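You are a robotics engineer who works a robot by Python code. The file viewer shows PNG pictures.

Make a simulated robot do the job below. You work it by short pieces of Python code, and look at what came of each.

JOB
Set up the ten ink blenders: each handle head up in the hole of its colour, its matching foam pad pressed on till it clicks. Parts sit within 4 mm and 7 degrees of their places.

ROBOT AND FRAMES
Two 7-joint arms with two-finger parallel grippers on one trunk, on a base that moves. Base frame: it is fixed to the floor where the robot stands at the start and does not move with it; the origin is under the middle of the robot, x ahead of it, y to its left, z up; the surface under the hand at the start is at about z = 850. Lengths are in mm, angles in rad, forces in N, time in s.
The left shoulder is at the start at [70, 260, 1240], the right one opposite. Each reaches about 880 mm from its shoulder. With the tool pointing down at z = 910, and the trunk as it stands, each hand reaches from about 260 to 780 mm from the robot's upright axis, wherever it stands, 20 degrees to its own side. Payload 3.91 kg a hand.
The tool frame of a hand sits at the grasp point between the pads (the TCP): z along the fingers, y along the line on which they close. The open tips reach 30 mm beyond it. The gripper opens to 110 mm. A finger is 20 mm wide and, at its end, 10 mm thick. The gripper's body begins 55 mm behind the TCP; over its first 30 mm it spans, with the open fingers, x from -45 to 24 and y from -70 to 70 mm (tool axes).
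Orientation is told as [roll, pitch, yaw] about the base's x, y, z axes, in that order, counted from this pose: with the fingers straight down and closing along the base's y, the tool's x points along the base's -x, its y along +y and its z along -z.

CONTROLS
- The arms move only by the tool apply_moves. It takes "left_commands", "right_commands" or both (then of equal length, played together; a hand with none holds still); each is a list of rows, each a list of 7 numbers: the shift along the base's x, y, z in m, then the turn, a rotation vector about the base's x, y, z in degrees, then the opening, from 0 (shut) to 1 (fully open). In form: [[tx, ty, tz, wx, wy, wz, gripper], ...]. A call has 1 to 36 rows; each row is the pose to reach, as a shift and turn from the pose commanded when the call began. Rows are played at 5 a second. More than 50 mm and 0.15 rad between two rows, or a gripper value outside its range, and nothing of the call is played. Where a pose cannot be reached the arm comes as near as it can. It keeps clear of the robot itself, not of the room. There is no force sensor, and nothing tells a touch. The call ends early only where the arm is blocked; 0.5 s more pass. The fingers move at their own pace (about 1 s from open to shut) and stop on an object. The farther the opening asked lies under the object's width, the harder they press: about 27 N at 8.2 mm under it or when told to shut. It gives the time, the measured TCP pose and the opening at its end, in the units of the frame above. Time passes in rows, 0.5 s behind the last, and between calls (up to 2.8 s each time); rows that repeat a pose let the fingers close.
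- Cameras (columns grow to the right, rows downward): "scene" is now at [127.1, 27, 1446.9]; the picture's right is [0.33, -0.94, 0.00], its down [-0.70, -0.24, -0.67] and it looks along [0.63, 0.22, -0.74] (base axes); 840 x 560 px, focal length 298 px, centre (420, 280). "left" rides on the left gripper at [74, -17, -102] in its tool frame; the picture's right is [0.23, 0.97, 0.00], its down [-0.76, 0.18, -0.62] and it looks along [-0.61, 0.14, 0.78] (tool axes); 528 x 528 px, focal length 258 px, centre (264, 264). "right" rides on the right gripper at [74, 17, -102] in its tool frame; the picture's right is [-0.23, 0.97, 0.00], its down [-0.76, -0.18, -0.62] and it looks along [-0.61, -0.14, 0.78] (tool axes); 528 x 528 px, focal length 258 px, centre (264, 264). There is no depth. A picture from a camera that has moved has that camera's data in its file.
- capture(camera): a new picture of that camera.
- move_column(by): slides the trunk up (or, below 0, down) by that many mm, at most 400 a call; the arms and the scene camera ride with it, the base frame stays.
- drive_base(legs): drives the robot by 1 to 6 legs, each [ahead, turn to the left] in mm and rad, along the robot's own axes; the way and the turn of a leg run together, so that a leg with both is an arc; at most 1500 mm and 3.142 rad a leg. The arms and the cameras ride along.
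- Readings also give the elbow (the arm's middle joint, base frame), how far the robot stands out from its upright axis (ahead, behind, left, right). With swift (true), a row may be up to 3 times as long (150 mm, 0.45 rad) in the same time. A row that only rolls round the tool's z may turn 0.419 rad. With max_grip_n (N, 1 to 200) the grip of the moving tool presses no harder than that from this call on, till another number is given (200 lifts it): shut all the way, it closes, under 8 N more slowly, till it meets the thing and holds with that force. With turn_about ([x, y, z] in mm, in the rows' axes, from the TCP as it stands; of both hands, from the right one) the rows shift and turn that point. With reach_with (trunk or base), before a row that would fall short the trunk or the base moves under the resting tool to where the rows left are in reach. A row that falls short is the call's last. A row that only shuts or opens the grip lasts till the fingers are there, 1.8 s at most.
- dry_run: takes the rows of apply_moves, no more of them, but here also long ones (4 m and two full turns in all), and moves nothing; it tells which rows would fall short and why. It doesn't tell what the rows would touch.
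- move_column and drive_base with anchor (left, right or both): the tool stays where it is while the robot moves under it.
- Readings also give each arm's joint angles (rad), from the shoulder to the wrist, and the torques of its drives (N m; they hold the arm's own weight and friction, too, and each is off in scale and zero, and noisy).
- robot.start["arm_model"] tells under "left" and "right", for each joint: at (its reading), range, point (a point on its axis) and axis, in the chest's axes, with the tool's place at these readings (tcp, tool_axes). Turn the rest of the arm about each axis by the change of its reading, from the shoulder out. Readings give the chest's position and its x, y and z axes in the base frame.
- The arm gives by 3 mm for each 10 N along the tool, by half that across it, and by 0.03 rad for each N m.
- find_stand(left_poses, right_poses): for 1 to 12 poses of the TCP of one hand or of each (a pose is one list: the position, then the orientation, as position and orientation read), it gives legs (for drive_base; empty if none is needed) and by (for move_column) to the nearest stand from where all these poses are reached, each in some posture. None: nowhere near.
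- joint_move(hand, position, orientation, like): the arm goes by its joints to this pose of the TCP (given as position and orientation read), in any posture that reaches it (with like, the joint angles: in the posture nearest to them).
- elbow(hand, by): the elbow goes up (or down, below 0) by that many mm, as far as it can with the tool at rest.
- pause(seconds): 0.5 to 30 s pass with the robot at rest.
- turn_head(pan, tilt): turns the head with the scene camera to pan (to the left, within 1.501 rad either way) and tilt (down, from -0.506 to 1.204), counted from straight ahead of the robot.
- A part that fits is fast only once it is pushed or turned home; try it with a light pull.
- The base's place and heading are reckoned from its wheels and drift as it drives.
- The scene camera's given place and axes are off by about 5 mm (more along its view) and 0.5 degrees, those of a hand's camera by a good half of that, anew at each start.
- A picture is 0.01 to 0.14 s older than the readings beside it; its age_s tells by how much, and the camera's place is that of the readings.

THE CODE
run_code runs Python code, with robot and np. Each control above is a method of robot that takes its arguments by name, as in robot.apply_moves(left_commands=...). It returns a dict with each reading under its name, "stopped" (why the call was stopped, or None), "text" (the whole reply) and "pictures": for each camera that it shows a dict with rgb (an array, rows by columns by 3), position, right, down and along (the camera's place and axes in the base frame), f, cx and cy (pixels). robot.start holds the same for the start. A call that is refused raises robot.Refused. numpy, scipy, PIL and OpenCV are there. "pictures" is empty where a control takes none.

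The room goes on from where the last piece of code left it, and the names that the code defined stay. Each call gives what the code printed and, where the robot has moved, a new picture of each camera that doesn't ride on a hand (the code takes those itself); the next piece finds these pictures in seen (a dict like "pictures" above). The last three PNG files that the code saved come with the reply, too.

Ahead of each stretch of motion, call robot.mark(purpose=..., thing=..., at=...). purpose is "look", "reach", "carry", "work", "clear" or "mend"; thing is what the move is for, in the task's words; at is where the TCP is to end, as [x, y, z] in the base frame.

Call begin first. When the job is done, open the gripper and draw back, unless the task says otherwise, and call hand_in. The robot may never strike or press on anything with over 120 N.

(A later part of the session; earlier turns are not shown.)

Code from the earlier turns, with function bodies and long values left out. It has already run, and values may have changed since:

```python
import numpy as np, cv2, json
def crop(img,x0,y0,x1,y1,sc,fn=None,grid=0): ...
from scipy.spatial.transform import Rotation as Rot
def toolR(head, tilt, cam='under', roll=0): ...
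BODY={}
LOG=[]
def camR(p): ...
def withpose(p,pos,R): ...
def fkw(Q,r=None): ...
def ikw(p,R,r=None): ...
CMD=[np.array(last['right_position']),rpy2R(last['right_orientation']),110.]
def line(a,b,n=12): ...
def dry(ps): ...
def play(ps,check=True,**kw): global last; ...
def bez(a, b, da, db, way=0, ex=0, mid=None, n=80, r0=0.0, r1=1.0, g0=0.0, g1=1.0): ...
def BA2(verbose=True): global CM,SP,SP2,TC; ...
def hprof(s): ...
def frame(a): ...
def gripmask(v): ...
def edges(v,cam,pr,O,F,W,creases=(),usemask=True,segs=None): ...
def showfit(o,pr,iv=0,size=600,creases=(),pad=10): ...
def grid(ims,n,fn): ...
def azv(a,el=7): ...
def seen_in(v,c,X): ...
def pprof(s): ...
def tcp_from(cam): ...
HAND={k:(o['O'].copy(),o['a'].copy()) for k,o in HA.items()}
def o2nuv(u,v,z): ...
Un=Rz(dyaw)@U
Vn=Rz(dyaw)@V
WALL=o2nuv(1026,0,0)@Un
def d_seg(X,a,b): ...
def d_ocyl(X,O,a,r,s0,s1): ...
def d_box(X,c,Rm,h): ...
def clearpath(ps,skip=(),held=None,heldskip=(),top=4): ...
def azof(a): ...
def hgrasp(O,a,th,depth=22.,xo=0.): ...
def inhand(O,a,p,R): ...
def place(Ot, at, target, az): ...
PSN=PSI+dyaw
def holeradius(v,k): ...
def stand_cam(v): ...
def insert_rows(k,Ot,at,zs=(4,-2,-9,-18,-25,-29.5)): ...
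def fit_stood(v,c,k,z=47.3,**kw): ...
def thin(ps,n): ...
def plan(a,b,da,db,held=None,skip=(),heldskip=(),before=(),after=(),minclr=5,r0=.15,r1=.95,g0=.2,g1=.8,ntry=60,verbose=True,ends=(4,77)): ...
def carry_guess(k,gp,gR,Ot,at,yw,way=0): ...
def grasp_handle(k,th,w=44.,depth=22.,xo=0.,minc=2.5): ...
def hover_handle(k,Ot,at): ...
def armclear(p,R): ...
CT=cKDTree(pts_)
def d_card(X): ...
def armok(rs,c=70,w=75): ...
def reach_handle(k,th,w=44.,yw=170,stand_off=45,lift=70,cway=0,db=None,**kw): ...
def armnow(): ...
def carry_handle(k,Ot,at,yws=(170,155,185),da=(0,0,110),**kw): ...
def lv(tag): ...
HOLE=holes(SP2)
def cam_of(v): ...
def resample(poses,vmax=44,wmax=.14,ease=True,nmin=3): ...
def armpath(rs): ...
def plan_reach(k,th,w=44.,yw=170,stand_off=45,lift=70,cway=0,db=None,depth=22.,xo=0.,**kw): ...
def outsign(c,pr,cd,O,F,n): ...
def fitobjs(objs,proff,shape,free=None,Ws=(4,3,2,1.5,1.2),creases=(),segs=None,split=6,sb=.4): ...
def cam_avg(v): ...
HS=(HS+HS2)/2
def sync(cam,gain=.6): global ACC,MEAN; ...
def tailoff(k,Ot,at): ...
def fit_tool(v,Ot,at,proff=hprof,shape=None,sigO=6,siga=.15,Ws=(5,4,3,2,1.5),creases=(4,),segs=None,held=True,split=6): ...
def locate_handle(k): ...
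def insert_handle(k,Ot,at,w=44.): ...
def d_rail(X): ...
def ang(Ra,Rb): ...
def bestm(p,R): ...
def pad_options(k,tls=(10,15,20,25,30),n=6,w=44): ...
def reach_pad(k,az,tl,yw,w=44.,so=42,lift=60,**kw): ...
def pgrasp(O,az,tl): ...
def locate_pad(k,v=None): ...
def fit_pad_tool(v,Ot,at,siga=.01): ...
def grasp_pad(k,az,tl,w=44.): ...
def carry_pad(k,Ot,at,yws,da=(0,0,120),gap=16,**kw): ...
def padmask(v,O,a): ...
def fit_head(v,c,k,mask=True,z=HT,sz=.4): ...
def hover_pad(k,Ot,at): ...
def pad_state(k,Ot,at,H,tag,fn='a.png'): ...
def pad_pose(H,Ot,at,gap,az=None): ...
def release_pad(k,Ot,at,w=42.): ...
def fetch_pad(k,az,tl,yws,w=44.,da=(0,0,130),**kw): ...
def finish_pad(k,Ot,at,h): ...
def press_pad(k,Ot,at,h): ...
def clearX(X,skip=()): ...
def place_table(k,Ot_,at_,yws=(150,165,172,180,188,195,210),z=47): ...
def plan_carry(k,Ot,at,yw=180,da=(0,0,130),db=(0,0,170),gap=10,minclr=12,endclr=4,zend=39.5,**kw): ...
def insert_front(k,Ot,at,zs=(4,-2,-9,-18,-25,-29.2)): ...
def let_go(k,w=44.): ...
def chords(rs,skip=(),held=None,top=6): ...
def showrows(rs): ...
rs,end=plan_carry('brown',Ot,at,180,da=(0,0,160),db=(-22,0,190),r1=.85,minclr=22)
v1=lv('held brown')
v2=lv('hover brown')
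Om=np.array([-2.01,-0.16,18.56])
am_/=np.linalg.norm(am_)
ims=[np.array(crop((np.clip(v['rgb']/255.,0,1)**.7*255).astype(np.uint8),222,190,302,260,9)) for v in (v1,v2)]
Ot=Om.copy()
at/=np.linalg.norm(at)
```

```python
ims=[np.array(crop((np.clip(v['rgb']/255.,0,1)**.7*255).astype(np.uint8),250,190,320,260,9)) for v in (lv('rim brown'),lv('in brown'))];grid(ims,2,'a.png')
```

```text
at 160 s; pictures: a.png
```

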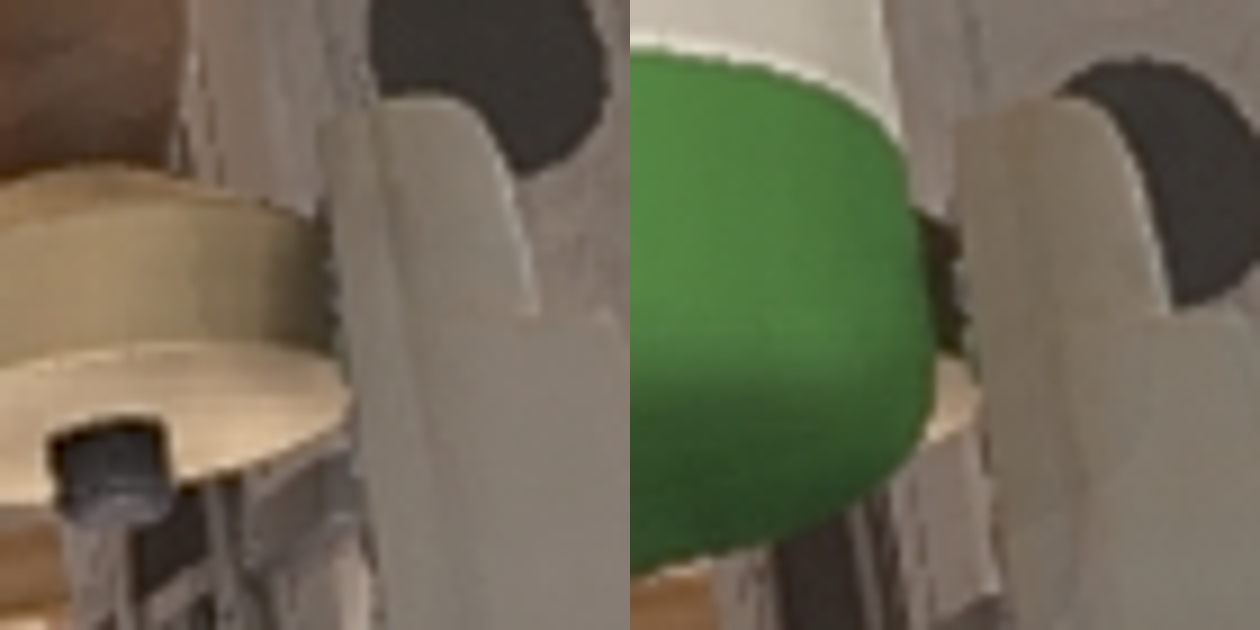

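```python
let_go('brown')
k='pink';O,a=HAND[k]
for th in (26,28,30,32,34,38):
  for depth,xo in ((22,0),(25,-2),(26,0)):
    gp,gR=hgrasp(O,a,th,depth,xo);Ot,at=inhand(O,a,gp,gR)
    m0,q0=bestm(gp,gR);m1,_=bestm(gp-35*gR[:,2],gR)
    print(th,depth,xo,clearpath(line((gp-35*gR[:,2],gR,40),(gp,gR,40),6),top=5),round(m0,2),round(m1,2),armpath([(gp,gR,0),(gp-35*gR[:,2],gR,0)]))
    hp,hR=place(Ot,at,HOLE[k]+[0,0,47.5],PSN+180);print('      ',clearpath([(hp,hR,31),(hp,hR,42)],top=4),'+8',clearpath([(hp+[0,0,8],hR,31),(hp+[0,0,8],hR,42)],top=2),round(bestm(hp,hR)[0],2),round(bestm(hp+[0,0,39],hR)[0],2))
```

```text
t=160.7 rows=1 stop=None pos=[550.7 103.7 947.2] err=[ 0.27  0.24 -0.78] rot=[ 0.13 -0.1  -0.38] w=43.7 q=[ 1.    1.49 -2.25  1.89 -0.55  0.38 -0.29] chest=1418.8
rings [-0.81  0.34  1.04] [ 0.    0.07 -0.06] 144 0.12
sync: off cmd [0.45 0.09 0.18] dev from mean [0.38 0.56 0.19] [ 0.13 -0.13 -0.29]
26 22 0 [('f-Hpink', 3.7, 6), ('f-rail', 4.3, 4), ('f-mat', 5.2, 6), ('b-card', 39.0, 6), ('b-wall', 49.0, 0)] 0.47 0.48 [(70, 119, 1064), (70, 105, 1095)]
       [('b-Pyellow', 0.0, 0), ('b-Pgreen', 0.2, 0), ('b-Porange', 0.6, 0), ('f-Pyellow', 1.6, 0)] +8 [('f-Pyellow', 7.0, 0), ('b-Pyellow', 7.5, 0)] 0.67 0.64
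26 25 -2 [('f-Hpink', 3.7, 6), ('f-rail', 4.7, 4), ('f-mat', 8.8, 6), ('b-card', 39.4, 5), ('b-wall', 49.4, 0)] 0.48 0.52 [(68, 119, 1067), (69, 105, 1099)]
       [('f-Pyellow', 0.6, 0), ('b-Pyellow', 3.6, 0), ('b-Pgreen', 3.7, 0), ('b-Porange', 4.1, 0)] +8 [('f-Pyellow', 5.2, 0), ('b-Pyellow', 8.3, 0)] 0.68 0.65
26 26 0 [('f-Hpink', 3.7, 6), ('f-rail', 4.3, 5), ('f-mat', 8.8, 6), ('b-card', 39.3, 6), ('b-wall', 47.4, 0)] 0.48 0.49 [(70, 117, 1067), (71, 103, 1099)]
       [('f-Pyellow', 1.8, 0), ('b-Pyellow', 3.8, 0), ('b-Pgreen', 3.9, 0), ('b-Porange', 4.2, 0)] +8 [('f-Pyellow', 6.9, 0), ('f-Pgreen', 10.2, 1)] 0.67 0.64
28 22 0 [('f-Hpink', 3.7, 6), ('f-rail', 4.3, 4), ('f-mat', 5.0, 6), ('b-card', 38.5, 6), ('b-wall', 41.5, 0)] 0.4 0.4 [(78, 113, 1060), (77, 98, 1091)]
       [('b-Pgreen', 2.2, 0), ('b-Pyellow', 2.2, 0), ('b-Porange', 2.2, 0), ('f-Pyellow', 3.1, 0)] +8 [('f-Pyellow', 8.5, 0), ('b-Pgreen', 10.2, 0)] 0.69 0.6
28 25 -2 [('f-Hpink', 3.7, 6), ('f-rail', 4.6, 4), ('f-mat', 8.6, 6), ('b-card', 38.9, 6), ('b-wall', 41.8, 0)] 0.41 0.43 [(75, 113, 1064), (75, 98, 1095)]
       [('f-Pyellow', 2.1, 0), ('b-Pyellow', 3.6, 0), ('b-Pgreen', 3.7, 0), ('b-Porange', 4.1, 0)] +8 [('f-Pyellow', 6.7, 0), ('f-Pgreen', 10.1, 1)] 0.64 0.63
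28 26 0 [('f-Hpink', 3.7, 6), ('f-rail', 4.3, 5), ('f-mat', 8.6, 6), ('b-card', 38.6, 6), ('b-wall', 39.8, 0)] 0.4 0.4 [(77, 111, 1064), (77, 96, 1095)]
       [('f-Pyellow', 3.0, 0), ('b-Pyellow', 5.2, 0), ('b-Pgreen', 5.2, 0), ('b-Porange', 5.4, 0)] +8 [('f-Pyellow', 8.6, 0), ('f-Hbrown', 10.5, 1)] 0.65 0.63
30 22 0 [('f-Hpink', 3.7, 6), ('f-rail', 4.3, 4), ('f-mat', 4.9, 6), ('b-wall', 34.2, 0), ('b-card', 38.3, 6)] 0.28 0.28 [(88, 107, 1057), (88, 91, 1087)]
       [('b-Pgreen', 4.9, 0), ('b-Pyellow', 4.9, 0), ('b-Porange', 4.9, 0), ('f-Pyellow', 4.9, 0)] +8 [('f-Pyellow', 9.9, 0), ('f-Hbrown', 10.5, 1)] 0.73 0.65
30 25 -2 [('f-Hpink', 3.7, 6), ('f-rail', 4.5, 4), ('f-mat', 8.5, 6), ('b-wall', 34.4, 0), ('b-card', 38.4, 6)] 0.32 0.33 [(85, 107, 1060), (85, 92, 1091)]
       [('f-Pyellow', 3.0, 0), ('b-Pyellow', 5.4, 0), ('b-Pgreen', 5.5, 0), ('b-Porange', 5.7, 0)] +8 [('f-Pyellow', 8.3, 0), ('f-Hbrown', 10.5, 1)] 0.7 0.66
30 26 0 [('f-Hpink', 3.7, 6), ('f-rail', 4.3, 5), ('f-mat', 8.3, 6), ('b-wall', 32.4, 0), ('b-card', 38.3, 6)] 0.28 0.28 [(88, 105, 1060), (89, 90, 1090)]
       [('f-Pyellow', 4.7, 0), ('b-Pyellow', 7.5, 0), ('b-Pgreen', 7.5, 0), ('b-Porange', 7.6, 0)] +8 [('f-Pyellow', 10.0, 0), ('f-Hbrown', 10.5, 1)] 0.69 0.65
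32 22 0 [('f-Hpink', 3.7, 6), ('f-rail', 4.3, 4), ('f-mat', 4.7, 6), ('b-wall', 27.1, 0), ('b-card', 37.9, 6)] 0.05 0 [None, None]
       [('f-Pyellow', 6.1, 0), ('b-Pgreen', 7.5, 0), ('b-Pyellow', 7.5, 0), ('b-Porange', 7.5, 0)] +8 [('f-Hbrown', 10.5, 1), ('f-Hpurple', 10.5, 1)] 0.66 0.59
32 25 -2 [('f-Hpink', 3.7, 6), ('f-rail', 4.4, 5), ('f-mat', 8.3, 6), ('b-wall', 27.2, 0), ('b-card', 38.2, 6)] 0.16 0.12 [(101, 101, 1057), (106, 85, 1086)]
       [('f-Pyellow', 4.5, 0), ('b-Pyellow', 7.9, 0), ('b-Pgreen', 7.9, 0), ('b-Porange', 8.0, 0)] +8 [('f-Pyellow', 9.7, 0), ('f-Hbrown', 10.5, 1)] 0.73 0.61
32 26 0 [('f-Hpink', 3.7, 6), ('f-rail', 4.3, 5), ('f-mat', 8.1, 6), ('b-wall', 25.2, 0), ('b-card', 38.1, 6)] 0.05 0 [None, None]
       [('f-Pyellow', 6.3, 0), ('f-Pgreen', 9.6, 1), ('f-Porange', 9.8, 1), ('b-Pyellow', 10.1, 0)] +8 [('f-Hpurple', 10.5, 1), ('f-Hbrown', 10.5, 1)] 0.71 0.59
34 22 0 [('f-Hpink', 3.7, 6), ('f-rail', 4.3, 5), ('f-mat', 4.6, 6), ('b-wall', 20.2, 0), ('b-card', 37.4, 6)] 0 0 [None, None]
       [('f-Pyellow', 7.6, 0), ('f-Hbrown', 8.5, 1), ('f-Hpurple', 8.6, 1), ('b-Pgreen', 10.1, 0)] +8 [('f-Hpurple', 10.5, 1), ('f-Hbrown', 10.5, 1)] 0.71 0.6
34 25 -2 [('f-Hpink', 3.7, 6), ('f-rail', 4.4, 6), ('f-mat', 8.2, 6), ('b-wall', 20.2, 0), ('b-card', 38.0, 6)] 0 0 [None, None]
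       [('f-Pyellow', 6.3, 0), ('f-Pgreen', 9.6, 1), ('f-Porange', 9.7, 1), ('f-Hbrown', 10.2, 1)] +8 [('f-Hbrown', 10.5, 1), ('f-Hpurple', 10.5, 1)] 0.72 0.57
34 26 0 [('f-Hpink', 3.7, 6), ('f-rail', 4.3, 5), ('f-mat', 7.9, 6), ('b-wall', 18.2, 0), ('b-card', 37.9, 6)] 0 0 [None, None]
       [('f-Pyellow', 7.6, 0), ('f-Hpurple', 10.5, 1), ('f-Hbrown', 10.5, 1), ('f-Pgreen', 11.1, 1)] +8 [('f-Hpurple', 10.5, 1), ('f-Hbrown', 10.5, 1)] 0.71 0.6
38 22 0 [('f-Hpink', 3.7, 6), ('f-rail', 4.0, 6), ('f-mat', 4.3, 6), ('b-wall', 7.1, 0), ('b-card', 37.1, 6)] 0 0 [None, None]
       [('f-Hbrown', 8.6, 1), ('f-Hpurple', 8.8, 1), ('f-Pyellow', 10.8, 0), ('f-Pgreen', 13.8, 1)] +8 [('f-Hbrown', 10.5, 1), ('f-Hpurple', 10.5, 1)] 0.65 0.54
38 25 -2 [('f-Hpink', 3.7, 5), ('f-rail', 4.3, 6), ('b-wall', 6.8, 0), ('f-mat', 7.9, 6), ('b-card', 37.2, 6)] 0 0 [None, None]
       [('f-Pyellow', 8.9, 0), ('f-Hbrown', 10.4, 1), ('f-Hpurple', 10.5, 1), ('f-Pgreen', 12.4, 1)] +8 [('f-Hpurple', 10.5, 1), ('f-Hbrown', 10.5, 1)] 0.66 0.56
38 26 0 [('f-Hpink', 3.7, 6), ('f-rail', 4.3, 5), ('b-wall', 4.9, 0), ('f-mat', 7.5, 6), ('b-card', 37.3, 6)] 0 0 [None, None]
       [('f-Hbrown', 10.5, 1), ('f-Hpurple', 10.5, 1), ('f-Pyellow', 10.7, 0), ('f-Pgreen', 13.8, 1)] +8 [('f-Hbrown', 10.5, 1), ('f-Hpurple', 10.5, 1)] 0.65 0.54
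at 161 s; pictures: scene, b.png
```

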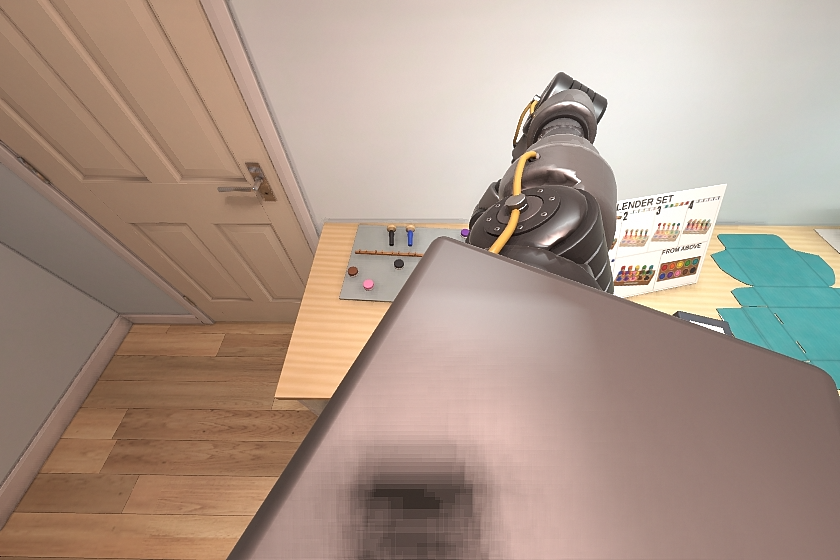

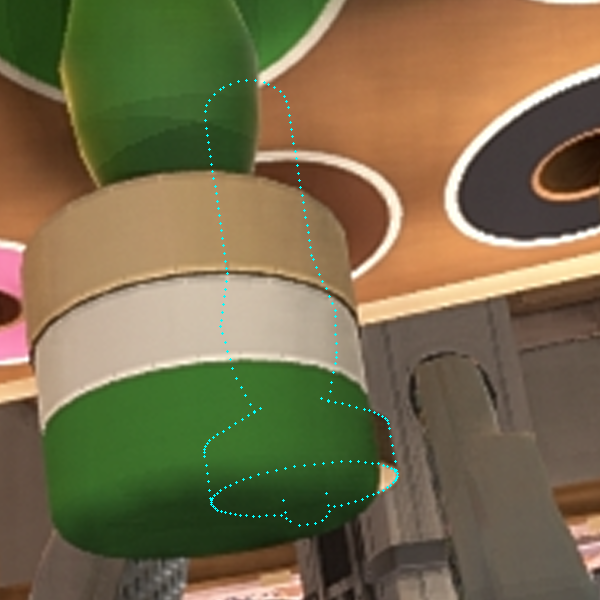

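```python
def hgrasp(O,a,th,depth=22.,xo=0.,roll=None):
    roll=ROLL if roll is None else roll
    R=Rot.from_rotvec(a*np.radians(roll)).as_matrix()@toolR(azof(a)+180,th,'top');return O-4.6*a-R@np.array([xo,0,depth]),R
ROLL=0.
k='pink';O,a=HAND[k]
for roll in (0,-5,-9,-12):
 for th in (29,31,33):
  for depth,xo in ((25,0),):
    gp,gR=hgrasp(O,a,th,depth,xo,roll);Ot,at=inhand(O,a,gp,gR)
    m0,q0=bestm(gp,gR);m1,_=bestm(gp-35*gR[:,2],gR)
    print(roll,th,depth,xo,clearpath(line((gp-35*gR[:,2],gR,40),(gp,gR,40),6),top=5),round(m0,2),round(m1,2),q0,armpath([(gp,gR,0),(gp-35*gR[:,2],gR,0)]))
print(CT.data.min(0),CT.data.max(0),len(CT.data));print(BODY['right'].min(0),BODY['right'].max(0))
print([v['tag'] for v in LOG if v['cam']=='right'][32:])
```

```text
0 29 25 0 [('f-Hpink', 3.7, 6), ('f-rail', 4.3, 6), ('f-mat', 7.6, 6), ('b-wall', 36.5, 0), ('b-card', 38.4, 6)] 0.35 0.36 [ 0.04  1.19 -1.74  0.38  0.51  1.28 -2.64] [(82, 109, 1061), (82, 93, 1092)]
0 31 25 0 [('f-Hpink', 3.7, 6), ('f-rail', 4.3, 6), ('f-mat', 7.4, 6), ('b-wall', 29.3, 0), ('b-card', 38.2, 6)] 0.22 0.2 [ 0.03  1.13 -1.65  0.26  0.35  1.4  -2.78] [(96, 103, 1057), (98, 87, 1087)]
0 33 25 0 [('f-Hpink', 3.7, 6), ('f-rail', 4.3, 6), ('f-mat', 7.2, 6), ('b-wall', 22.2, 0), ('b-card', 38.0, 6)] 0 0 None [None, None]
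-5 29 25 0 [('f-Hpink', 3.7, 6), ('f-rail', 3.8, 5), ('f-mat', 5.0, 6), ('b-wall', 28.0, 0), ('b-card', 42.8, 6)] 0.37 0.36 [ 0.15  1.2  -1.89  0.4   0.44  1.28 -2.62] [(98, 102, 1060), (101, 85, 1091)]
-5 31 25 0 [('f-rail', 3.7, 5), ('f-Hpink', 3.7, 6), ('f-mat', 4.8, 6), ('b-wall', 21.0, 0), ('b-card', 42.0, 6)] 0.23 0.2 [ 0.12  1.14 -1.78  0.28  0.27  1.4  -2.78] [(113, 96, 1057), (119, 79, 1087)]
-5 33 25 0 [('f-rail', 3.5, 5), ('f-Hpink', 3.7, 6), ('f-mat', 4.6, 6), ('b-wall', 14.2, 0), ('b-card', 41.4, 6)] 0 0 None [None, None]
-9 29 25 0 [('f-rail', 2.8, 6), ('f-mat', 3.1, 6), ('f-Hpink', 3.7, 6), ('b-wall', 21.1, 0), ('b-card', 46.2, 6)] 0.36 0.36 [ 0.24  1.19 -1.99  0.41  0.36  1.3  -2.64] [(113, 96, 1059), (118, 79, 1089)]
-9 31 25 0 [('f-rail', 2.6, 5), ('f-mat', 2.8, 6), ('f-Hpink', 3.7, 6), ('b-wall', 14.3, 0), ('b-card', 45.6, 6)] 0.2 0.14 [ 0.19  1.12 -1.87  0.24  0.17  1.44 -2.8 ] [(132, 91, 1055), (142, 73, 1085)]
-9 33 25 0 [('f-rail', 2.3, 6), ('f-mat', 2.6, 6), ('f-Hpink', 3.7, 6), ('b-wall', 7.8, 0), ('b-card', 44.8, 6)] 0 0 None [None, None]
-12 29 25 0 [('f-rail', 1.5, 6), ('f-mat', 1.6, 6), ('f-Hpink', 3.7, 6), ('b-wall', 15.9, 0), ('b-card', 49.1, 6)] 0.35 0.35 [ 0.28  1.18 -2.05  0.39  0.3   1.32 -2.64] [(125, 92, 1057), (132, 74, 1087)]
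-12 31 25 0 [('f-rail', 1.0, 6), ('f-mat', 1.4, 6), ('f-Hpink', 3.7, 6), ('b-wall', 9.3, 0), ('b-mat', 47.0, 6)] 0 0 None [None, None]
-12 33 25 0 [('f-rail', 0.8, 6), ('f-mat', 1.2, 6), ('b-wall', 3.0, 0), ('f-Hpink', 3.7, 6), ('b-mat', 44.3, 6)] 0 0 None [None, None]
[ 743.83 -335.95  854.  ] [1006.56  -62.66 1118.12] 13794
[ -45.  -70. -230.] [106.81  70.   -55.  ]
['hoverp teal', 'press teal', 'press2 teal', 'pull teal', 'relp teal', 'prep green', 'heldp green', 'hoverp green', 'press green', 'pull green', 'relp green', 'prep yellow', 'heldp yellow', 'hoverp yellow', 'press yellow', 'pull yellow', 'relp yellow', 'prep orange', 'heldp orange', 'hoverp orange', 'press orange', 'pull orange', 'relp orange', 'prep red', 'heldp red', 'hoverp red', 'nearp red', 'press red', 'pull red', 'relp red', 'pre purple', 'held purple', 'hover purple', 'in purple', 'rel purple', 'pre brown', 'held brown', 'hover brown', 'rim brown', 'in brown', 'rel brown']
at 161 s; pictures: none, as the robot has not moved
```

```python
ROLL=-3.;k='pink';th=29;O,a=HAND[k];gp,gR=hgrasp(O,a,th,25,0);Ot,at=inhand(O,a,gp,gR);w=40.
pre=(gp+[0,0,34]-12*gR[:,2],gR,w)
print(clearpath(line(pre,(gp,gR,w),8),top=6))
hp,hR=place(Ot,at,HOLE[k]+[0,0,HS[8]+10],PSN+180)
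for way in (0,1):
    pa=bez((gp,gR,0),(hp,hR,0),np.array([-40,20,170]),np.array([-22,0,190]),way,r0=.15,r1=.88)
    try:
        rs=plan(tuple(CMD),pre,-45*CMD[1][:,2]+[0,0,120],np.array([-25,20,75.]),after=[(gp,gR,w)]+pa[8::8]+[(hp-[0,0,33],hR,0)],r1=.85,ntry=6)
        print(way,armpath(rs));print(chords(rs,top=8));showrows(rs);break
    except RuntimeError as e: print(way,e)
```

```text
[('f-Hpink', 3.5, 7), ('f-rail', 4.2, 8), ('f-mat', 6.0, 8), ('b-card', 40.9, 8), ('b-wall', 41.8, 0), ('b-mat', 61.3, 8)]
[(0, '(row 22: joint 1, 7 at its end (1 is at the shoulder); short by 13.0 m'), (0, '(row 22: joint 1, 7 at its end (1 is at the shoulder); short by 13.0 m'), (0, '(row 22: joint 1, 7 at its end (1 is at the shoulder); short by 12.0 m'), (0, '(row 22: joint 1, 7 at its end (1 is at the shoulder); short by 13.0 m'), (0, '(row 22: joint 1, 7 at its end (1 is at the shoulder); short by 14.0 m'), (0, '(row 22: joint 1, 7 at its end (1 is at the shoulder); short by 14.0 m'), (0, '(row 22: joint 1, 7 at its end (1 is at the shoulder); short by 10.0 m'), (0, '(row 22: joint 1, 7 at its end (1 is at the shoulder); short by 19.0 m'), (0, '(row 22: joint 1, 7 at its end (1 is at the shoulder); short by 15.0 m'), (0, '(row 22: joint 1, 7 at its end (1 is at the shoulder); short by 14.0 m'), (0, '(row 22: joint 1, 7 at its end (1 is at the shoulder); short by 11.0 m'), (0, '(row 22: joint 1, 7 at its end (1 is at the shoulder); short by 14.0 m')]
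0 no plan
[(0, '(row 22: joint 1, 7 at its end (1 is at the shoulder); short by 13.0 m'), (0, '(row 22: joint 1, 7 at its end (1 is at the shoulder); short by 13.0 m'), (0, '(row 22: joint 1, 7 at its end (1 is at the shoulder); short by 12.0 m'), (0, '(row 22: joint 1, 7 at its end (1 is at the shoulder); short by 13.0 m'), (0, '(row 22: joint 1, 7 at its end (1 is at the shoulder); short by 14.0 m'), (0, '(row 22: joint 1, 7 at its end (1 is at the shoulder); short by 14.0 m'), (0, '(row 22: joint 1, 7 at its end (1 is at the shoulder); short by 10.0 m'), (0, '(row 22: joint 1, 7 at its end (1 is at the shoulder); short by 19.0 m'), (0, '(row 22: joint 1, 7 at its end (1 is at the shoulder); short by 15.0 m'), (0, '(row 22: joint 1, 7 at its end (1 is at the shoulder); short by 14.0 m'), (0, '(row 22: joint 1, 7 at its end (1 is at the shoulder); short by 11.0 m'), (0, '(row 22: joint 1, 7 at its end (1 is at the shoulder); short by 14.0 m')]
1 no plan
at 161 s; pictures: scene
```

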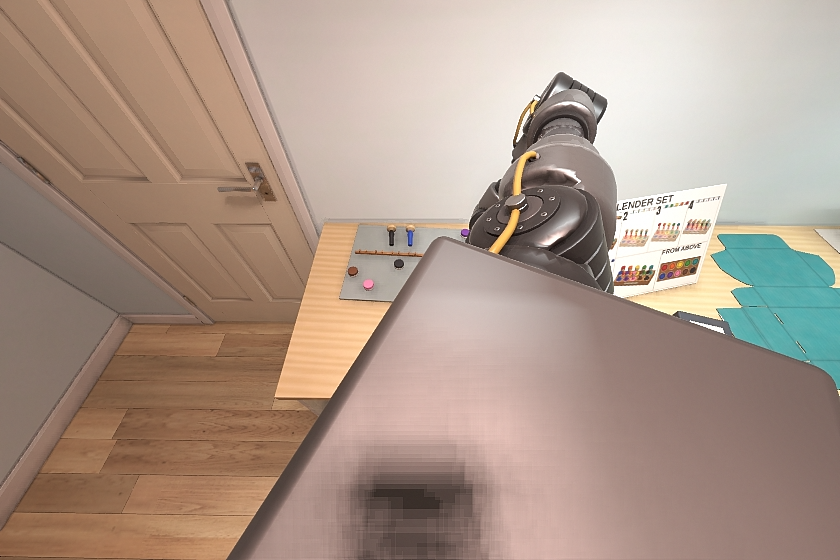

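```python
pa=bez(tuple(CMD),pre,-45*CMD[1][:,2]+[0,0,120],np.array([-25,20,75.]),0,r0=.15,r1=.85);rs=resample(pa);print(len(rs))
print(dry(rs+[(gp,gR,w)]))
Q,m=ikw(gp,gR);o_=np.argsort(Q[:,0])
for q,mm in zip(Q[o_][::max(1,len(Q)//20)],m[o_][::max(1,len(Q)//20)]): print(q,round(mm,2))
for i in range(0,len(rs),2): print(i,rs[i][0].round(),bestm(*rs[i][:2]))
print(lv('held yellow')['r']['right_joint angles'],lv('pre yellow')['r']['right_joint angles'],lv('held teal')['r']['right_joint angles'],lv('held red')['r']['right_joint angles'],lv('held green')['r']['right_joint angles'])
```

```text
24
right hand would fall short: row 22, 23, 24, 25 (row 22: joint 1, 7 at its end (1 is at the shoulder); short by 13.0 mm and 0.052 rad; another posture of the arm reaches the last pose; with reach_with the robot looks for a place from which the rows are in reach)
[-0.    0.96  1.56  0.14 -0.58 -1.61  0.62] 0.1
[-0.    0.99  1.53  0.07 -0.55 -1.57  0.6 ] 0.04
[ 0.01  1.04 -1.66  0.05  0.54  1.49 -2.55] 0.02
[ 0.01  0.87  1.6   0.33 -0.54 -1.73  0.57] 0.28
[ 0.02  0.84  1.6   0.39 -0.48 -1.76  0.52] 0.25
[ 0.03  1.13 -1.75  0.24  0.58  1.36 -2.53] 0.21
[ 0.05  0.79  1.56  0.49 -0.31 -1.81  0.36] 0.2
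[ 0.05  0.78  1.54  0.52 -0.21 -1.82  0.28] 0.19
[ 0.06  0.77  1.51  0.54 -0.11 -1.82  0.2 ] 0.18
[ 0.07  0.77  1.48  0.55 -0.02 -1.83  0.12] 0.18
[ 0.08  0.77  1.43  0.54  0.12 -1.82 -0.  ] 0.18
[ 0.09  1.18 -1.82  0.37  0.5   1.3  -2.6 ] 0.33
[ 0.1   0.79  1.37  0.49  0.31 -1.81 -0.16] 0.2
[ 0.11  1.2  -1.84  0.41  0.46  1.28 -2.64] 0.36
[ 0.13  0.83  1.33  0.4   0.47 -1.77 -0.3 ] 0.24
[ 0.15  1.22 -1.85  0.46  0.37  1.25 -2.72] 0.28
[ 0.16  1.23 -1.86  0.49  0.33  1.24 -2.76] 0.24
[ 0.17  0.89  1.32  0.26  0.57 -1.69 -0.4 ] 0.23
[ 0.19  0.91  1.33  0.2   0.58 -1.65 -0.41] 0.16
[ 0.2   1.25 -1.84  0.54  0.14  1.23 -2.92] 0.08
[ 0.21  0.97  1.35  0.07  0.55 -1.57 -0.39] 0.04
[ 0.23  1.03 -1.77  0.05 -0.54  1.49  2.76] 0.02
[ 0.24  1.22 -1.72  0.48 -0.33  1.25  2.96] 0.04
[ 0.25  1.2  -1.7   0.43 -0.42  1.26  2.88] 0.12
[ 0.26  1.08 -1.74  0.18 -0.58  1.4   2.73] 0.14
[ 0.26  1.15 -1.71  0.31 -0.55  1.32  2.76] 0.24
0 [557. 104. 969.] (np.float64(0.49018691630568734), array([-0.66,  1.54, -0.45,  1.92, -0.71,  0.38, -0.32]))
2 [ 595.  103. 1015.] (np.float64(0.5782133198613875), array([ 0.82,  1.68, -1.8 ,  1.94, -0.87,  0.46, -0.52]))
4 [ 622.  100. 1027.] (np.float64(0.6022204477470567), array([ 0.17,  1.73, -1.22,  1.91, -0.79,  0.51, -0.8 ]))
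6 [ 648.   97. 1032.] (np.float64(0.6412205371248505), array([ 0.06,  1.76, -1.14,  1.87, -0.76,  0.52, -1.1 ]))
8 [ 672.   93. 1033.] (np.float64(0.6883110311333165), array([ 0.02,  1.79, -1.12,  1.82, -0.73,  0.53, -1.4 ]))
10 [ 696.   90. 1031.] (np.float64(0.7406096718450228), array([-0.1 ,  1.81, -1.08,  1.77, -0.63,  0.56, -1.68]))
12 [ 719.   86. 1027.] (np.float64(0.767523327746193), array([-0.  ,  1.8 , -1.17,  1.7 , -0.63,  0.58, -2.  ]))
14 [ 743.   82. 1021.] (np.float64(0.7541902738688635), array([-0.22,  1.81, -1.09,  1.62, -0.44,  0.65, -2.24]))
16 [ 767.   77. 1012.] (np.float64(0.6006189908591426), array([-0.55,  1.83, -0.97,  1.53, -0.13,  0.73, -2.4 ]))
18 [ 792.   72. 1000.] (np.float64(0.4019699999999995), array([-0.74,  1.79, -0.88,  1.39,  0.04,  0.83, -2.6 ]))
20 [819.  65. 984.] (np.float64(0.3591426596571601), array([-0.77,  1.46, -0.13,  0.97, -1.11,  0.78,  2.6 ]))
22 [854.  54. 948.] (np.float64(0.48197), array([ 0.36,  1.32, -1.62,  0.55, -0.87,  1.18,  2.52]))
[0.489, 1.372, -2.485, 0.908, 0.63, 0.188, -0.567] [0.777, 1.515, -2.58, 1.115, 0.468, 0.194, -0.749] [0.742, 1.281, -1.806, 1.702, -1.14, -0.389, 1.56] [0.255, 1.1, -1.948, 0.417, 1.019, 0.578, -1.148] [1.011, 0.878, -1.887, 0.51, -1.183, 0.59, 2.018]
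at 161 s; pictures: scene
```

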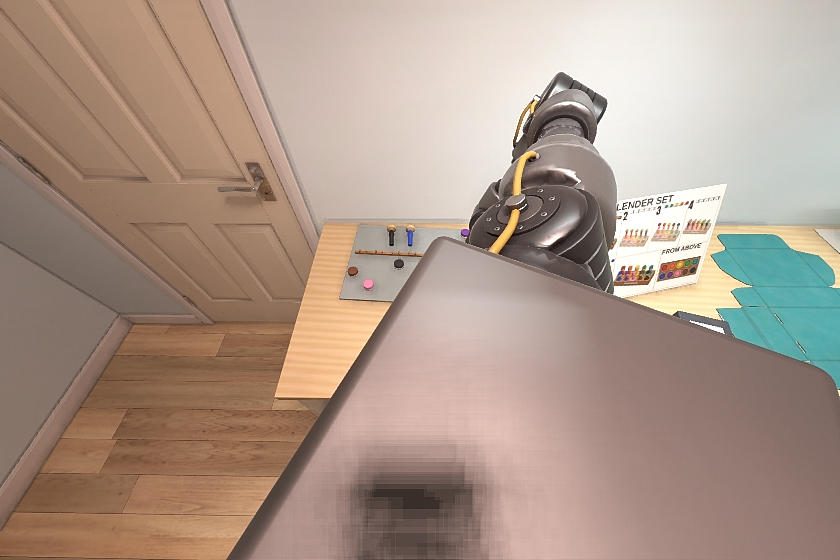

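```python
import time
def okrows(rs):
    t=dry(rs if len(rs)<=36 else thin(rs,36));return 'ok' if 'every row' in t else t[t.find('row'):][:110]
t0=time.time()
for th in (27,29):
  gp,gR=hgrasp(O,a,th,25,0);Ot,at=inhand(O,a,gp,gR)
  hp,hR=place(Ot,at,HOLE[k]+[0,0,HS[8]+10],PSN+180)
  for way in (0,1):
    for pre_up,r1,ex in ((34,.85,0),(34,1.,0),(34,1.,-.5),(22,1.,-.3)):
        pre=(gp+[0,0,pre_up]-12*gR[:,2],gR,w)
        pa=bez(tuple(CMD),pre,-45*CMD[1][:,2]+[0,0,120],np.array([-25,20,60.]),way,ex,r0=.15,r1=r1);rs=resample(pa)
        r=okrows(rs+[(gp,gR,w)]);s=''
        if r=='ok':
            pb=bez((gp,gR,0),(hp,hR,0),np.array([-40,20,170]),np.array([-22,0,190]),0,r0=.1,r1=.88)
            pc=bez((gp,gR,0),(hp,hR,0),np.array([-40,20,170]),np.array([-22,0,190]),1,r0=.1,r1=.88)
            s=[okrows(thin(rs,22)+[(gp,gR,w)]+x[7::7]+[(hp-[0,0,33],hR,0)]) for x in (pb,pc)]
        print(th,way,pre_up,r1,ex,len(rs),r,s)
print(time.time()-t0)
```

```text
27 0 34 0.85 0 24 row 22, 23, 24, 25 (row 22: joint 1, 7 at its end (1 is at the shoulder); short by 7.0 mm and 0.035 rad; anoth 
27 0 34 1.0 0 23 row 20, 21, 22, 23, 24 (row 20: joint 1 at its end (1 is at the shoulder); short by 12.0 mm and 0.105 rad; ano 
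27 0 34 1.0 -0.5 23 ok ['row 25, 26, 27, 28, 29, 30, 31 (row 25: joint 3, 7 at its end (1 is at the shoulder); short by 44.0 mm and 0.1', 'row 25, 26, 27, 28, 29, 30, 31, 32, 33, 34, 35 (row 25: joint 3, 7 at its end (1 is at the shoulder); short by']
27 0 22 1.0 -0.3 23 ok ['row 25, 26, 27, 28, 29, 30, 31 (row 25: joint 3, 7 at its end (1 is at the shoulder); short by 44.0 mm and 0.1', 'row 25, 26, 27, 28, 29, 30, 31, 32, 33, 34, 35 (row 25: joint 3, 7 at its end (1 is at the shoulder); short by']
27 1 34 0.85 0 30 ok ['row 27, 28, 29, 30, 31, 32, 33, 34, 35 (row 27: joint 5, 7 at its end (1 is at the shoulder); short by 48.0 mm', 'row 34, 35 (row 34: joint 1 at its end (1 is at the shoulder); short by 23.0 mm and 0.0 rad; another posture o']
27 1 34 1.0 0 29 ok ['row 27, 28, 29, 30, 31, 32, 33, 34, 35 (row 27: joint 5, 7 at its end (1 is at the shoulder); short by 48.0 mm', 'ok']
27 1 34 1.0 -0.5 29 ok ['row 27, 28, 29, 30, 31, 32, 33, 34, 35 (row 27: joint 5, 7 at its end (1 is at the shoulder); short by 48.0 mm', 'ok']
27 1 22 1.0 -0.3 29 ok ['row 27, 28, 29, 30, 31, 32, 33, 34, 35 (row 27: joint 5, 7 at its end (1 is at the shoulder); short by 48.0 mm', 'ok']
29 0 34 0.85 0 24 row 22, 23, 24, 25 (row 22: joint 1, 7 at its end (1 is at the shoulder); short by 13.0 mm and 0.052 rad; anot 
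29 0 34 1.0 0 23 row 19, 20 (row 19: joint 7 at its end (1 is at the shoulder); short by 12.0 mm and 0.105 rad; another posture 
29 0 34 1.0 -0.5 23 ok ['row 25, 26, 27, 28, 29, 30, 31 (row 25: joint 3, 7 at its end (1 is at the shoulder); short by 37.0 mm and 0.1', 'row 25, 26, 27, 28, 29, 30, 31, 32, 33, 34, 35 (row 25: joint 3, 7 at its end (1 is at the shoulder); short by']
29 0 22 1.0 -0.3 23 ok ['row 25, 26, 27, 28, 29, 30, 31 (row 25: joint 3, 7 at its end (1 is at the shoulder); short by 37.0 mm and 0.1', 'row 25, 26, 27, 28, 29, 30, 31, 32, 33, 34, 35 (row 25: joint 3, 7 at its end (1 is at the shoulder); short by']
29 1 34 0.85 0 30 ok ['row 27, 28, 29, 30, 31, 32, 33, 34, 35 (row 27: joint 5, 7 at its end (1 is at the shoulder); short by 45.0 mm', 'row 34, 35 (row 34: joint 1 at its end (1 is at the shoulder); short by 17.0 mm and 0.0 rad; another posture o']
29 1 34 1.0 0 29 ok ['row 27, 28, 29, 30, 31, 32, 33, 34, 35 (row 27: joint 5, 7 at its end (1 is at the shoulder); short by 45.0 mm', 'row 34, 35 (row 34: joint 1 at its end (1 is at the shoulder); short by 17.0 mm and 0.0 rad; another posture o']
29 1 34 1.0 -0.5 29 ok ['row 27, 28, 29, 30, 31, 32, 33, 34, 35 (row 27: joint 5, 7 at its end (1 is at the shoulder); short by 45.0 mm', 'ok']
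29 1 22 1.0 -0.3 29 ok ['row 27, 28, 29, 30, 31, 32, 33, 34, 35 (row 27: joint 5, 7 at its end (1 is at the shoulder); short by 45.0 mm', 'ok']
28.429131507873535
at 161 s; pictures: scene
```

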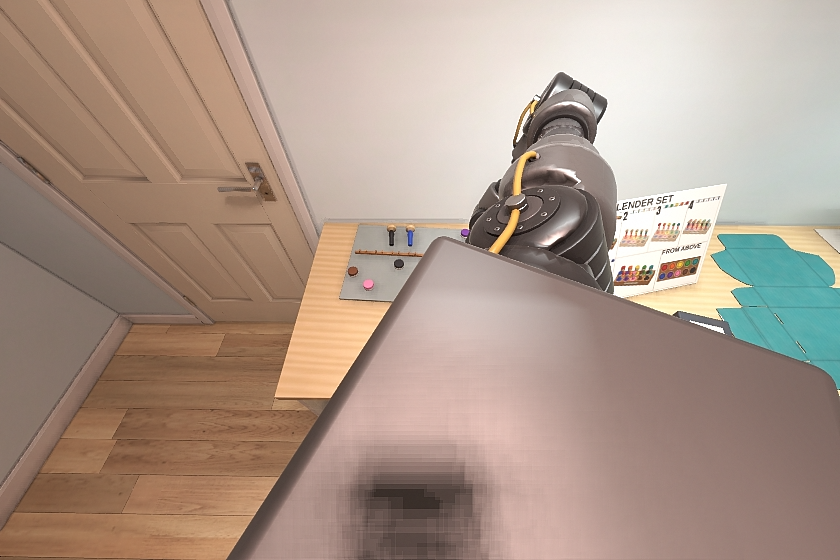

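```python
def plan2(a,b,da,db,ways=(0,1),held=None,skip=(),after=(),minclr=5,far=30,armc=80,armw=85,r0=.15,r1s=(.85,.95),exs=(0,.4,-.4),g0=.2,g1=.8,nrand=40,ntry=25,ends=(6,77),near={}):
    rs_=np.random.default_rng(2);var=[]
    for way in ways:
        for ex in exs:
            for r1 in r1s: var.append((way,ex,r1,None,np.zeros(3),np.zeros(3)))
    for i in range(nrand):
        var.append((ways[i%len(ways)],rs_.uniform(-.6,.6),rs_.uniform(min(r1s),max(r1s)),rs_.normal(0,.2,3),rs_.normal(0,25,3)*[1,1,.5]+[0,0,8],rs_.normal(0,18,3)*[1,1,.5]+[0,0,5]))
    cand=[]
    for way,ex,r1,mid,ea,eb in var:
        pa=bez(a,b,da+ea,db+eb,way,ex,mid,r0=r0,r1=r1,g0=g0,g1=g1);rs=resample(pa)
        if len(rs)<=36: cand.append((len(rs)+(0 if mid is None else 2.5)+.5*abs(ex),way,ex,r1,mid,pa,rs))
    cand.sort(key=lambda x:x[0]);msgs=[];n=0
    for cost,way,ex,r1,mid,pa,rs in cand:
        cl=clearpath(pa[ends[0]:ends[1]:3],skip,held,top=40)
        bad=[c for c in cl if c[1]<(far if c[0] in('b-wall','b-card','f-card','held-card') else near.get(c[0],minclr))]
        if bad: msgs.append(bad[0]);continue
        n+=1
        if n>ntry: break
        allr=rs+list(after)
        if len(allr)>36: allr=thin(rs,36-len(after))+list(after)
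        t=dry(allr)
        if 'every row' not in t: msgs.append((way,t[t.find('('):][:50]));continue
        ap=[x for x in armpath(rs[::2]+[rs[-1]]) if x];m=np.min(ap,0)
        if m[0]<armc or m[1]<armw or m[2]<985: msgs.append(('arm',m));continue
        print('plan2: dry runs',n,'rows',len(rs),'way',way,'ex',round(ex,2),'r1',round(r1,2),'mid',mid,'arm',m,cl[:6]);return rs
    print(msgs[:20]);raise RuntimeError('no plan')
th=28.5;ROLL=-3.
gp,gR=hgrasp(O,a,th,25,0);Ot,at=inhand(O,a,gp,gR);hp,hR=place(Ot,at,HOLE[k]+[0,0,HS[8]+10],PSN+180)
pre=(gp+[0,0,32]-12*gR[:,2],gR,w)
pc=bez((gp,gR,0),(hp,hR,0),np.array([-40,20,170]),np.array([-22,0,190]),1,r0=.1,r1=.88)
rs=plan2(tuple(CMD),pre,-45*CMD[1][:,2]+[0,0,120],np.array([-40,35,60.]),ways=(1,),after=[(gp,gR,w)]+pc[8:48:8],minclr=15,far=35,near={'f-Hbrown':5})
print(chords(rs,top=8));showrows(rs);print(armpath(rs))
```

```text
[('arm', array([  75,  101, 1104])), ('arm', array([  75,  101, 1104])), ('arm', array([  74,  100, 1104])), ('arm', array([  76,  101, 1104])), ('arm', array([  76,  101, 1104])), ('arm', array([  76,  101, 1104])), ('arm', array([  68,  101, 1104])), ('arm', array([  77,  100, 1104])), ('arm', array([  75,  101, 1104])), ('arm', array([  73,  101, 1104])), ('arm', array([  75,  101, 1104])), ('arm', array([  77,  101, 1104])), ('arm', array([  74,  101, 1104])), (1, '(row 35: joint 1, 5 at its end (1 is at the should'), ('arm', array([  75,  101, 1104])), ('arm', array([  73,  101, 1104])), ('arm', array([  73,  101, 1104])), ('arm', array([  75,  101, 1104])), ('arm', array([  75,  101, 1104])), ('arm', array([  77,  101, 1104]))]
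Traceback (most recent call last):
  File "code112", line 31, in <module>
    rs=plan2(tuple(CMD),pre,-45*CMD[1][:,2]+[0,0,120],np.array([-40,35,60.]),ways=(1,),after=[(gp,gR,w)]+pc[8:48:8],minclr=15,far=35,near={'f-Hbrown':5})
  File "code112", line 26, in plan2
    print(msgs[:20]);raise RuntimeError('no plan')
                     ^^^^^^^^^^^^^^^^^^^^^^^^^^^^^
RuntimeError: no plan
at 161 s; pictures: scene
```

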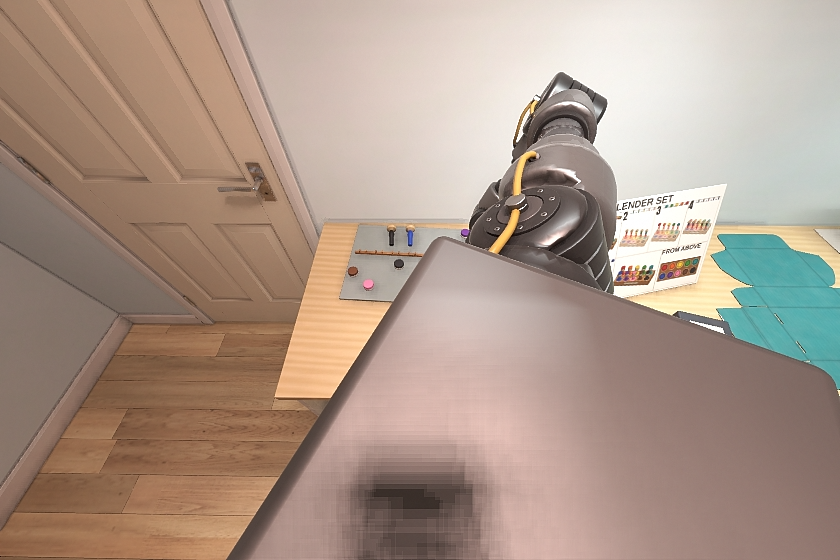

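```python
def armfam(p,R,n=14):
    Q,m=ikw(p,R);kk=(m>.0)&(Q[:,2]<1.2)&(Q[:,1]<2.0);Q=Q[kk];m=m[kk];pts=fkw(Q)[2];o_=np.argsort(Q[:,4])
    for i in o_[::max(1,len(o_)//n)]:
        x=pts[i];X=np.array([x[5]+(x[4]-x[5])*t for t in (0,.5,1)]+[x[4]+(x[3]-x[4])*t for t in (.1,.2,.3,.4,.55,.7,1)]);d=d_card(X)
        print('  ',Q[i],round(m[i],2),'card',int(d.min()),d.argmin(),'wall',int((WALL-X@Un).min()),'elbow uvz',round(x[3]@Un),round(x[3]@Vn),round(x[3][2]))
for nm,(p,R) in [('pre',pre[:2]),('grasp',(gp,gR)),('up',(gp+[-10,8,70],gR))]:
    print(nm);armfam(p,R)
C=CT.data;top=C[C[:,2]>1100];i=(top@Vn).argmax();print(top[i]@Un,top[i]@Vn,top[i][2]);i=(C@Vn).argmax();print(C[i]@Un,C[i]@Vn,C[i][2])
```

```text
pre
   [ 0.37  1.14 -1.79  0.2  -0.96  1.4   2.39] 0.16 card 141 0 wall 101 elbow uvz 708 -89 1244
   [ 0.35  1.09 -1.85  0.09 -0.94  1.5   2.4 ] 0.06 card 141 0 wall 101 elbow uvz 700 -84 1227
   [ 0.36  1.25 -1.68  0.41 -0.89  1.25  2.48] 0.38 card 141 0 wall 101 elbow uvz 719 -106 1278
   [ 0.34  1.31 -1.65  0.54 -0.77  1.19  2.6 ] 0.4 card 141 0 wall 101 elbow uvz 723 -117 1297
   [ 0.33  1.36 -1.68  0.65 -0.59  1.16  2.76] 0.24 card 141 0 wall 101 elbow uvz 725 -127 1313
   [ 0.37  1.39 -1.8   0.73 -0.36  1.15  2.96] 0.04 card 141 0 wall 101 elbow uvz 726 -132 1326
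   [ 0.46  1.4  -2.13  0.76  0.2   1.15 -2.88] 0.12 card 129 2 wall 101 elbow uvz 726 -135 1330
   [ 0.41  1.38 -2.18  0.71  0.44  1.16 -2.68] 0.32 card 116 2 wall 101 elbow uvz 723 -137 1322
   [ 0.32  1.35 -2.15  0.63  0.63  1.17 -2.52] 0.42 card 106 2 wall 101 elbow uvz 718 -140 1310
   [ 0.1   0.82  1.17  0.55  0.76 -1.97 -0.53] 0.04 card 141 0 wall 101 elbow uvz 665 -96 1184
   [ 0.12  0.85  1.15  0.49  0.83 -1.94 -0.6 ] 0.06 card 141 0 wall 101 elbow uvz 673 -94 1192
   [ 0.09  1.27 -1.95  0.42  0.88  1.24 -2.28] 0.38 card 90 2 wall 101 elbow uvz 702 -151 1279
   [-0.07  1.11 -1.59  0.06  0.93  1.53 -2.2 ] 0.03 card 76 2 wall 101 elbow uvz 670 -151 1222
   [-0.06  1.13 -1.62  0.11  0.95  1.49 -2.19] 0.07 card 76 2 wall 101 elbow uvz 674 -154 1230
   [-0.06  1.15 -1.66  0.15  0.95  1.45 -2.19] 0.12 card 77 2 wall 101 elbow uvz 678 -155 1237
grasp
   [ 0.27  1.1  -1.72  0.22 -0.63  1.36  2.69] 0.18 card 135 0 wall 106 elbow uvz 696 -96 1226
   [ 0.25  1.05 -1.76  0.1  -0.61  1.45  2.7 ] 0.06 card 135 0 wall 106 elbow uvz 685 -91 1208
   [ 0.27  1.14 -1.7   0.31 -0.6   1.31  2.72] 0.27 card 135 0 wall 106 elbow uvz 702 -102 1240
   [ 0.24  1.02 -1.77  0.04 -0.58  1.49  2.72] 0.0 card 135 0 wall 106 elbow uvz 680 -89 1200
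   [ 0.26  1.17 -1.69  0.37 -0.56  1.28  2.76] 0.24 card 135 0 wall 106 elbow uvz 705 -107 1249
   [ 0.26  1.2  -1.68  0.44 -0.48  1.24  2.83] 0.17 card 135 0 wall 106 elbow uvz 708 -113 1259
   [ 0.25  1.22 -1.69  0.47 -0.43  1.23  2.88] 0.12 card 135 0 wall 106 elbow uvz 709 -116 1264
   [ 0.25  1.24 -1.71  0.52 -0.34  1.22  2.96] 0.04 card 135 0 wall 106 elbow uvz 711 -120 1270
   [ 0.23  1.27 -1.83  0.57  0.05  1.2  -3.  ] 0.0 card 127 2 wall 106 elbow uvz 711 -129 1279
   [ 0.22  1.26 -1.86  0.57  0.14  1.2  -2.92] 0.08 card 122 2 wall 106 elbow uvz 710 -131 1278
   [ 0.21  1.26 -1.87  0.56  0.19  1.2  -2.88] 0.12 card 119 2 wall 106 elbow uvz 709 -132 1277
   [ 0.2   1.25 -1.88  0.53  0.28  1.21 -2.8 ] 0.2 card 113 2 wall 106 elbow uvz 707 -133 1273
   [ 0.17  1.24 -1.89  0.5   0.37  1.22 -2.72] 0.28 card 107 2 wall 106 elbow uvz 704 -135 1268
   [ 0.14  1.22 -1.88  0.45  0.46  1.24 -2.64] 0.36 card 101 2 wall 106 elbow uvz 699 -138 1261
   [ 0.11  1.21 -1.86  0.42  0.51  1.25 -2.6 ] 0.38 card 99 2 wall 106 elbow uvz 696 -139 1256
   [ 0.08  1.18 -1.83  0.35  0.57  1.28 -2.54] 0.32 card 94 2 wall 106 elbow uvz 690 -141 1247
   [ 0.06  1.16 -1.81  0.32  0.59  1.3  -2.52] 0.28 card 93 2 wall 106 elbow uvz 687 -141 1242
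   [-0.    1.06 -1.68  0.1   0.61  1.45 -2.49] 0.06 card 90 2 wall 106 elbow uvz 666 -139 1208
   [ 0.01  1.09 -1.71  0.15  0.63  1.4  -2.48] 0.12 card 89 2 wall 106 elbow uvz 672 -141 1217
   [ 0.02  1.12 -1.75  0.22  0.63  1.36 -2.48] 0.18 card 89 2 wall 106 elbow uvz 677 -142 1226
up
   [ 0.45  1.18 -1.72  0.21 -1.37  1.28  2.03] 0.1 card 144 0 wall 99 elbow uvz 719 -80 1261
   [ 0.44  1.21 -1.64  0.26 -1.36  1.2   2.04] 0.1 card 144 0 wall 98 elbow uvz 721 -86 1270
   [ 0.42  1.24 -1.53  0.32 -1.35  1.12  2.07] 0.11 card 144 0 wall 97 elbow uvz 724 -93 1280
   [ 0.37  1.28 -1.41  0.4  -1.33  1.04  2.12] 0.14 card 144 0 wall 97 elbow uvz 725 -104 1292
   [ 0.26  1.35 -1.26  0.55 -1.23  0.98  2.24] 0.23 card 144 0 wall 102 elbow uvz 726 -122 1312
   [ 0.15  1.42 -1.21  0.73 -1.04  0.98  2.44] 0.43 card 144 0 wall 113 elbow uvz 726 -138 1335
   [ 0.17  1.47 -1.34  0.85 -0.81  1.    2.64] 0.36 card 144 0 wall 113 elbow uvz 728 -144 1353
   [ 0.38  1.5  -1.64  0.92 -0.61  1.02  2.8 ] 0.2 card 144 0 wall 113 elbow uvz 729 -145 1365
   [ 0.94  1.51 -2.33  0.98 -0.35  1.04  3.  ] 0.0 card 144 0 wall 114 elbow uvz 732 -142 1375
   [ 0.19  1.29 -2.29  0.39  1.33  1.06 -1.88] 0.13 card 103 2 wall 114 elbow uvz 706 -150 1290
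   [-0.1   1.13 -1.55  0.07  1.35  1.54 -1.8 ] 0.03 card 73 2 wall 114 elbow uvz 672 -158 1231
   [-0.1   1.15 -1.61  0.1   1.36  1.49 -1.8 ] 0.06 card 75 2 wall 114 elbow uvz 675 -160 1238
   [ 0.05  1.25 -2.06  0.29  1.36  1.16 -1.83] 0.11 card 94 2 wall 114 elbow uvz 696 -158 1275
   [-0.07  1.19 -1.75  0.16  1.37  1.36 -1.79] 0.1 card 81 2 wall 114 elbow uvz 682 -162 1251
   [-0.05  1.21 -1.83  0.2   1.37  1.3  -1.8 ] 0.1 card 85 2 wall 114 elbow uvz 686 -162 1258
823.8208103086382 -313.5379327250704 1107.3412982401446
855.3512551014277 -303.9158190804969 854.0
at 161 s; pictures: none, as the robot has not moved
```

```python
Q7MIN=-9.
def armpath(rs):
    out=[]
    for p,R,w in rs:
        Q,m=ikw(p,R)
        if len(Q): Q=Q[(m>.1)&(Q[:,2]<1.1)&(Q[:,1]<1.9)&(Q[:,6]>Q7MIN)]
        if not len(Q): out.append(None);continue
        pts=fkw(Q)[2];X=np.concatenate([pts[:,5]+(pts[:,4]-pts[:,5])*t for t in (0,.5,1)]+[pts[:,4]+(pts[:,3]-pts[:,4])*t for t in (.2,.4,.7,1)])
        out.append((int(d_card(X).min()),int((WALL-X@Un).min()),int(X[:,2].min())))
    return out
Q7MIN=-1.2
rs=plan2(tuple(CMD),pre,-45*CMD[1][:,2]+[0,0,120],np.array([-40,35,60.]),ways=(1,),after=[(gp,gR,w)]+pc[8:48:8],minclr=15,far=35,near={'f-Hbrown':5},armc=100)
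print(chords(rs,top=8));showrows(rs);print(armpath(rs))
```

```text
plan2: dry runs 1 rows 29 way 1 ex 0 r1 0.95 mid None arm [ 138  101 1104] [('f-Hbrown', 14.4, 0), ('f-Pteal', 25.1, 0), ('f-Pgreen', 26.3, 0), ('f-Pyellow', 27.1, 0), ('f-Hpink', 31.5, 23), ('f-Hteal', 36.8, 0)]
[('f-Hbrown', 5.1, 1), ('f-Pteal', 16.7, 0), ('f-Pyellow', 17.8, 0), ('f-Pgreen', 18.3, 0), ('b-Pteal', 23.1, 0), ('f-Hpink', 23.3, 86), ('b-Pgreen', 23.6, 0), ('b-Pyellow', 24.0, 0)]
   [557. 104. 969.] -165 43 44
   [ 579.  105. 1003.] -165 43 44
   [ 593.  104. 1013.] -166 44 44
   [ 605.  104. 1019.] -168 45 44
   [ 617.  103. 1023.] -170 45 43
   [ 629.  102. 1026.] -171 46 43
   [ 640.  101. 1027.] -173 46 43
   [ 651.  100. 1028.] -175 46 43
   [ 661.   99. 1028.] -177 46 43
   [ 672.   97. 1027.] -179 46 42
   [ 682.   96. 1026.] 180 46 42
   [ 693.   95. 1024.] 178 45 42
   [ 703.   93. 1022.] 176 45 42
   [ 713.   92. 1020.] 175 44 42
   [ 723.   90. 1017.] 173 43 42
   [ 733.   89. 1014.] 172 42 41
   [ 743.   87. 1011.] 171 41 41
   [ 753.   85. 1007.] 169 40 41
   [ 763.   83. 1003.] 169 39 41
   [773.  81. 998.] 168 38 41
   [783.  79. 993.] 168 36 41
   [793.  77. 988.] 168 35 40
   [803.  74. 983.] 168 34 40
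   [813.  71. 976.] 169 32 40
   [823.  68. 970.] 170 31 40
   [833.  65. 962.] 171 30 40
   [844.  60. 953.] 173 29 40
   [852.  56. 945.] 174 29 40
   [857.  52. 938.] 174 29 40
[(246, 291, 1107), (262, 268, 1140), (268, 269, 1149), (257, 256, 1154), (246, 244, 1156), (236, 233, 1158), (226, 223, 1158), (216, 214, 1159), (207, 205, 1158), (198, 199, 1158), (189, 194, 1158), (181, 185, 1157), (174, 181, 1156), (167, 178, 1156), (161, 173, 1155), (156, 170, 1154), (151, 166, 1153), (147, 145, 1151), (144, 139, 1150), (142, 134, 1148), (140, 129, 1146), (139, 122, 1143), (138, 118, 1140), (138, 111, 1136), (139, 105, 1132), (140, 100, 1126), (142, 104, 1114), (142, 104, 1111), (141, 101, 1104)]
at 161 s; pictures: scene
```

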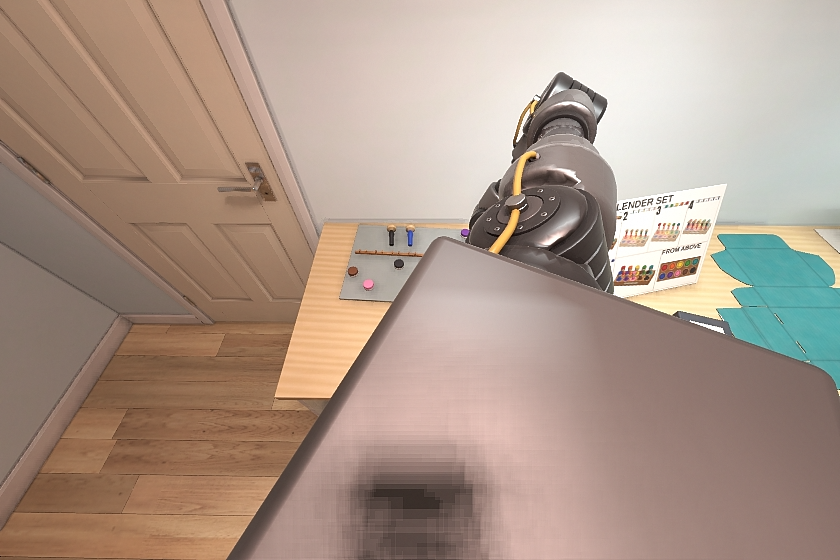

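```python
print([c for c in chords(rs,top=60) if 'card' in c[0] or 'wall' in c[0]])
robot.mark(purpose='reach',thing='pink handle',at=gp.tolist());play(rs)
v=locate_handle('pink')
```

```text
[('b-wall', 43.5, 86), ('b-card', 46.1, 86), ('f-card', 84.9, 86), ('f-wall', 137.6, 86)]
t=167.0 rows=29 stop=None pos=[855.4  52.6 938. ] err=[-1.16  0.62 -0.28] rot=[ 0.1  -0.05 -0.22] w=40.9 q=[ 0.4   1.41 -1.86  0.77 -0.27  1.14  3.03] chest=1418.0
pink [841.79  53.01 874.27] moved [-1.61  0.09 -0.11] az -10.9 el 7.3 [(269, 0.13)] [-0.13 -0.09]
sync: off cmd [-1.13  0.18 -0.43] dev from mean [-0.79  0.46 -0.28] [ 0.12 -0.04 -0.22]
at 167 s; pictures: scene, a.png
```

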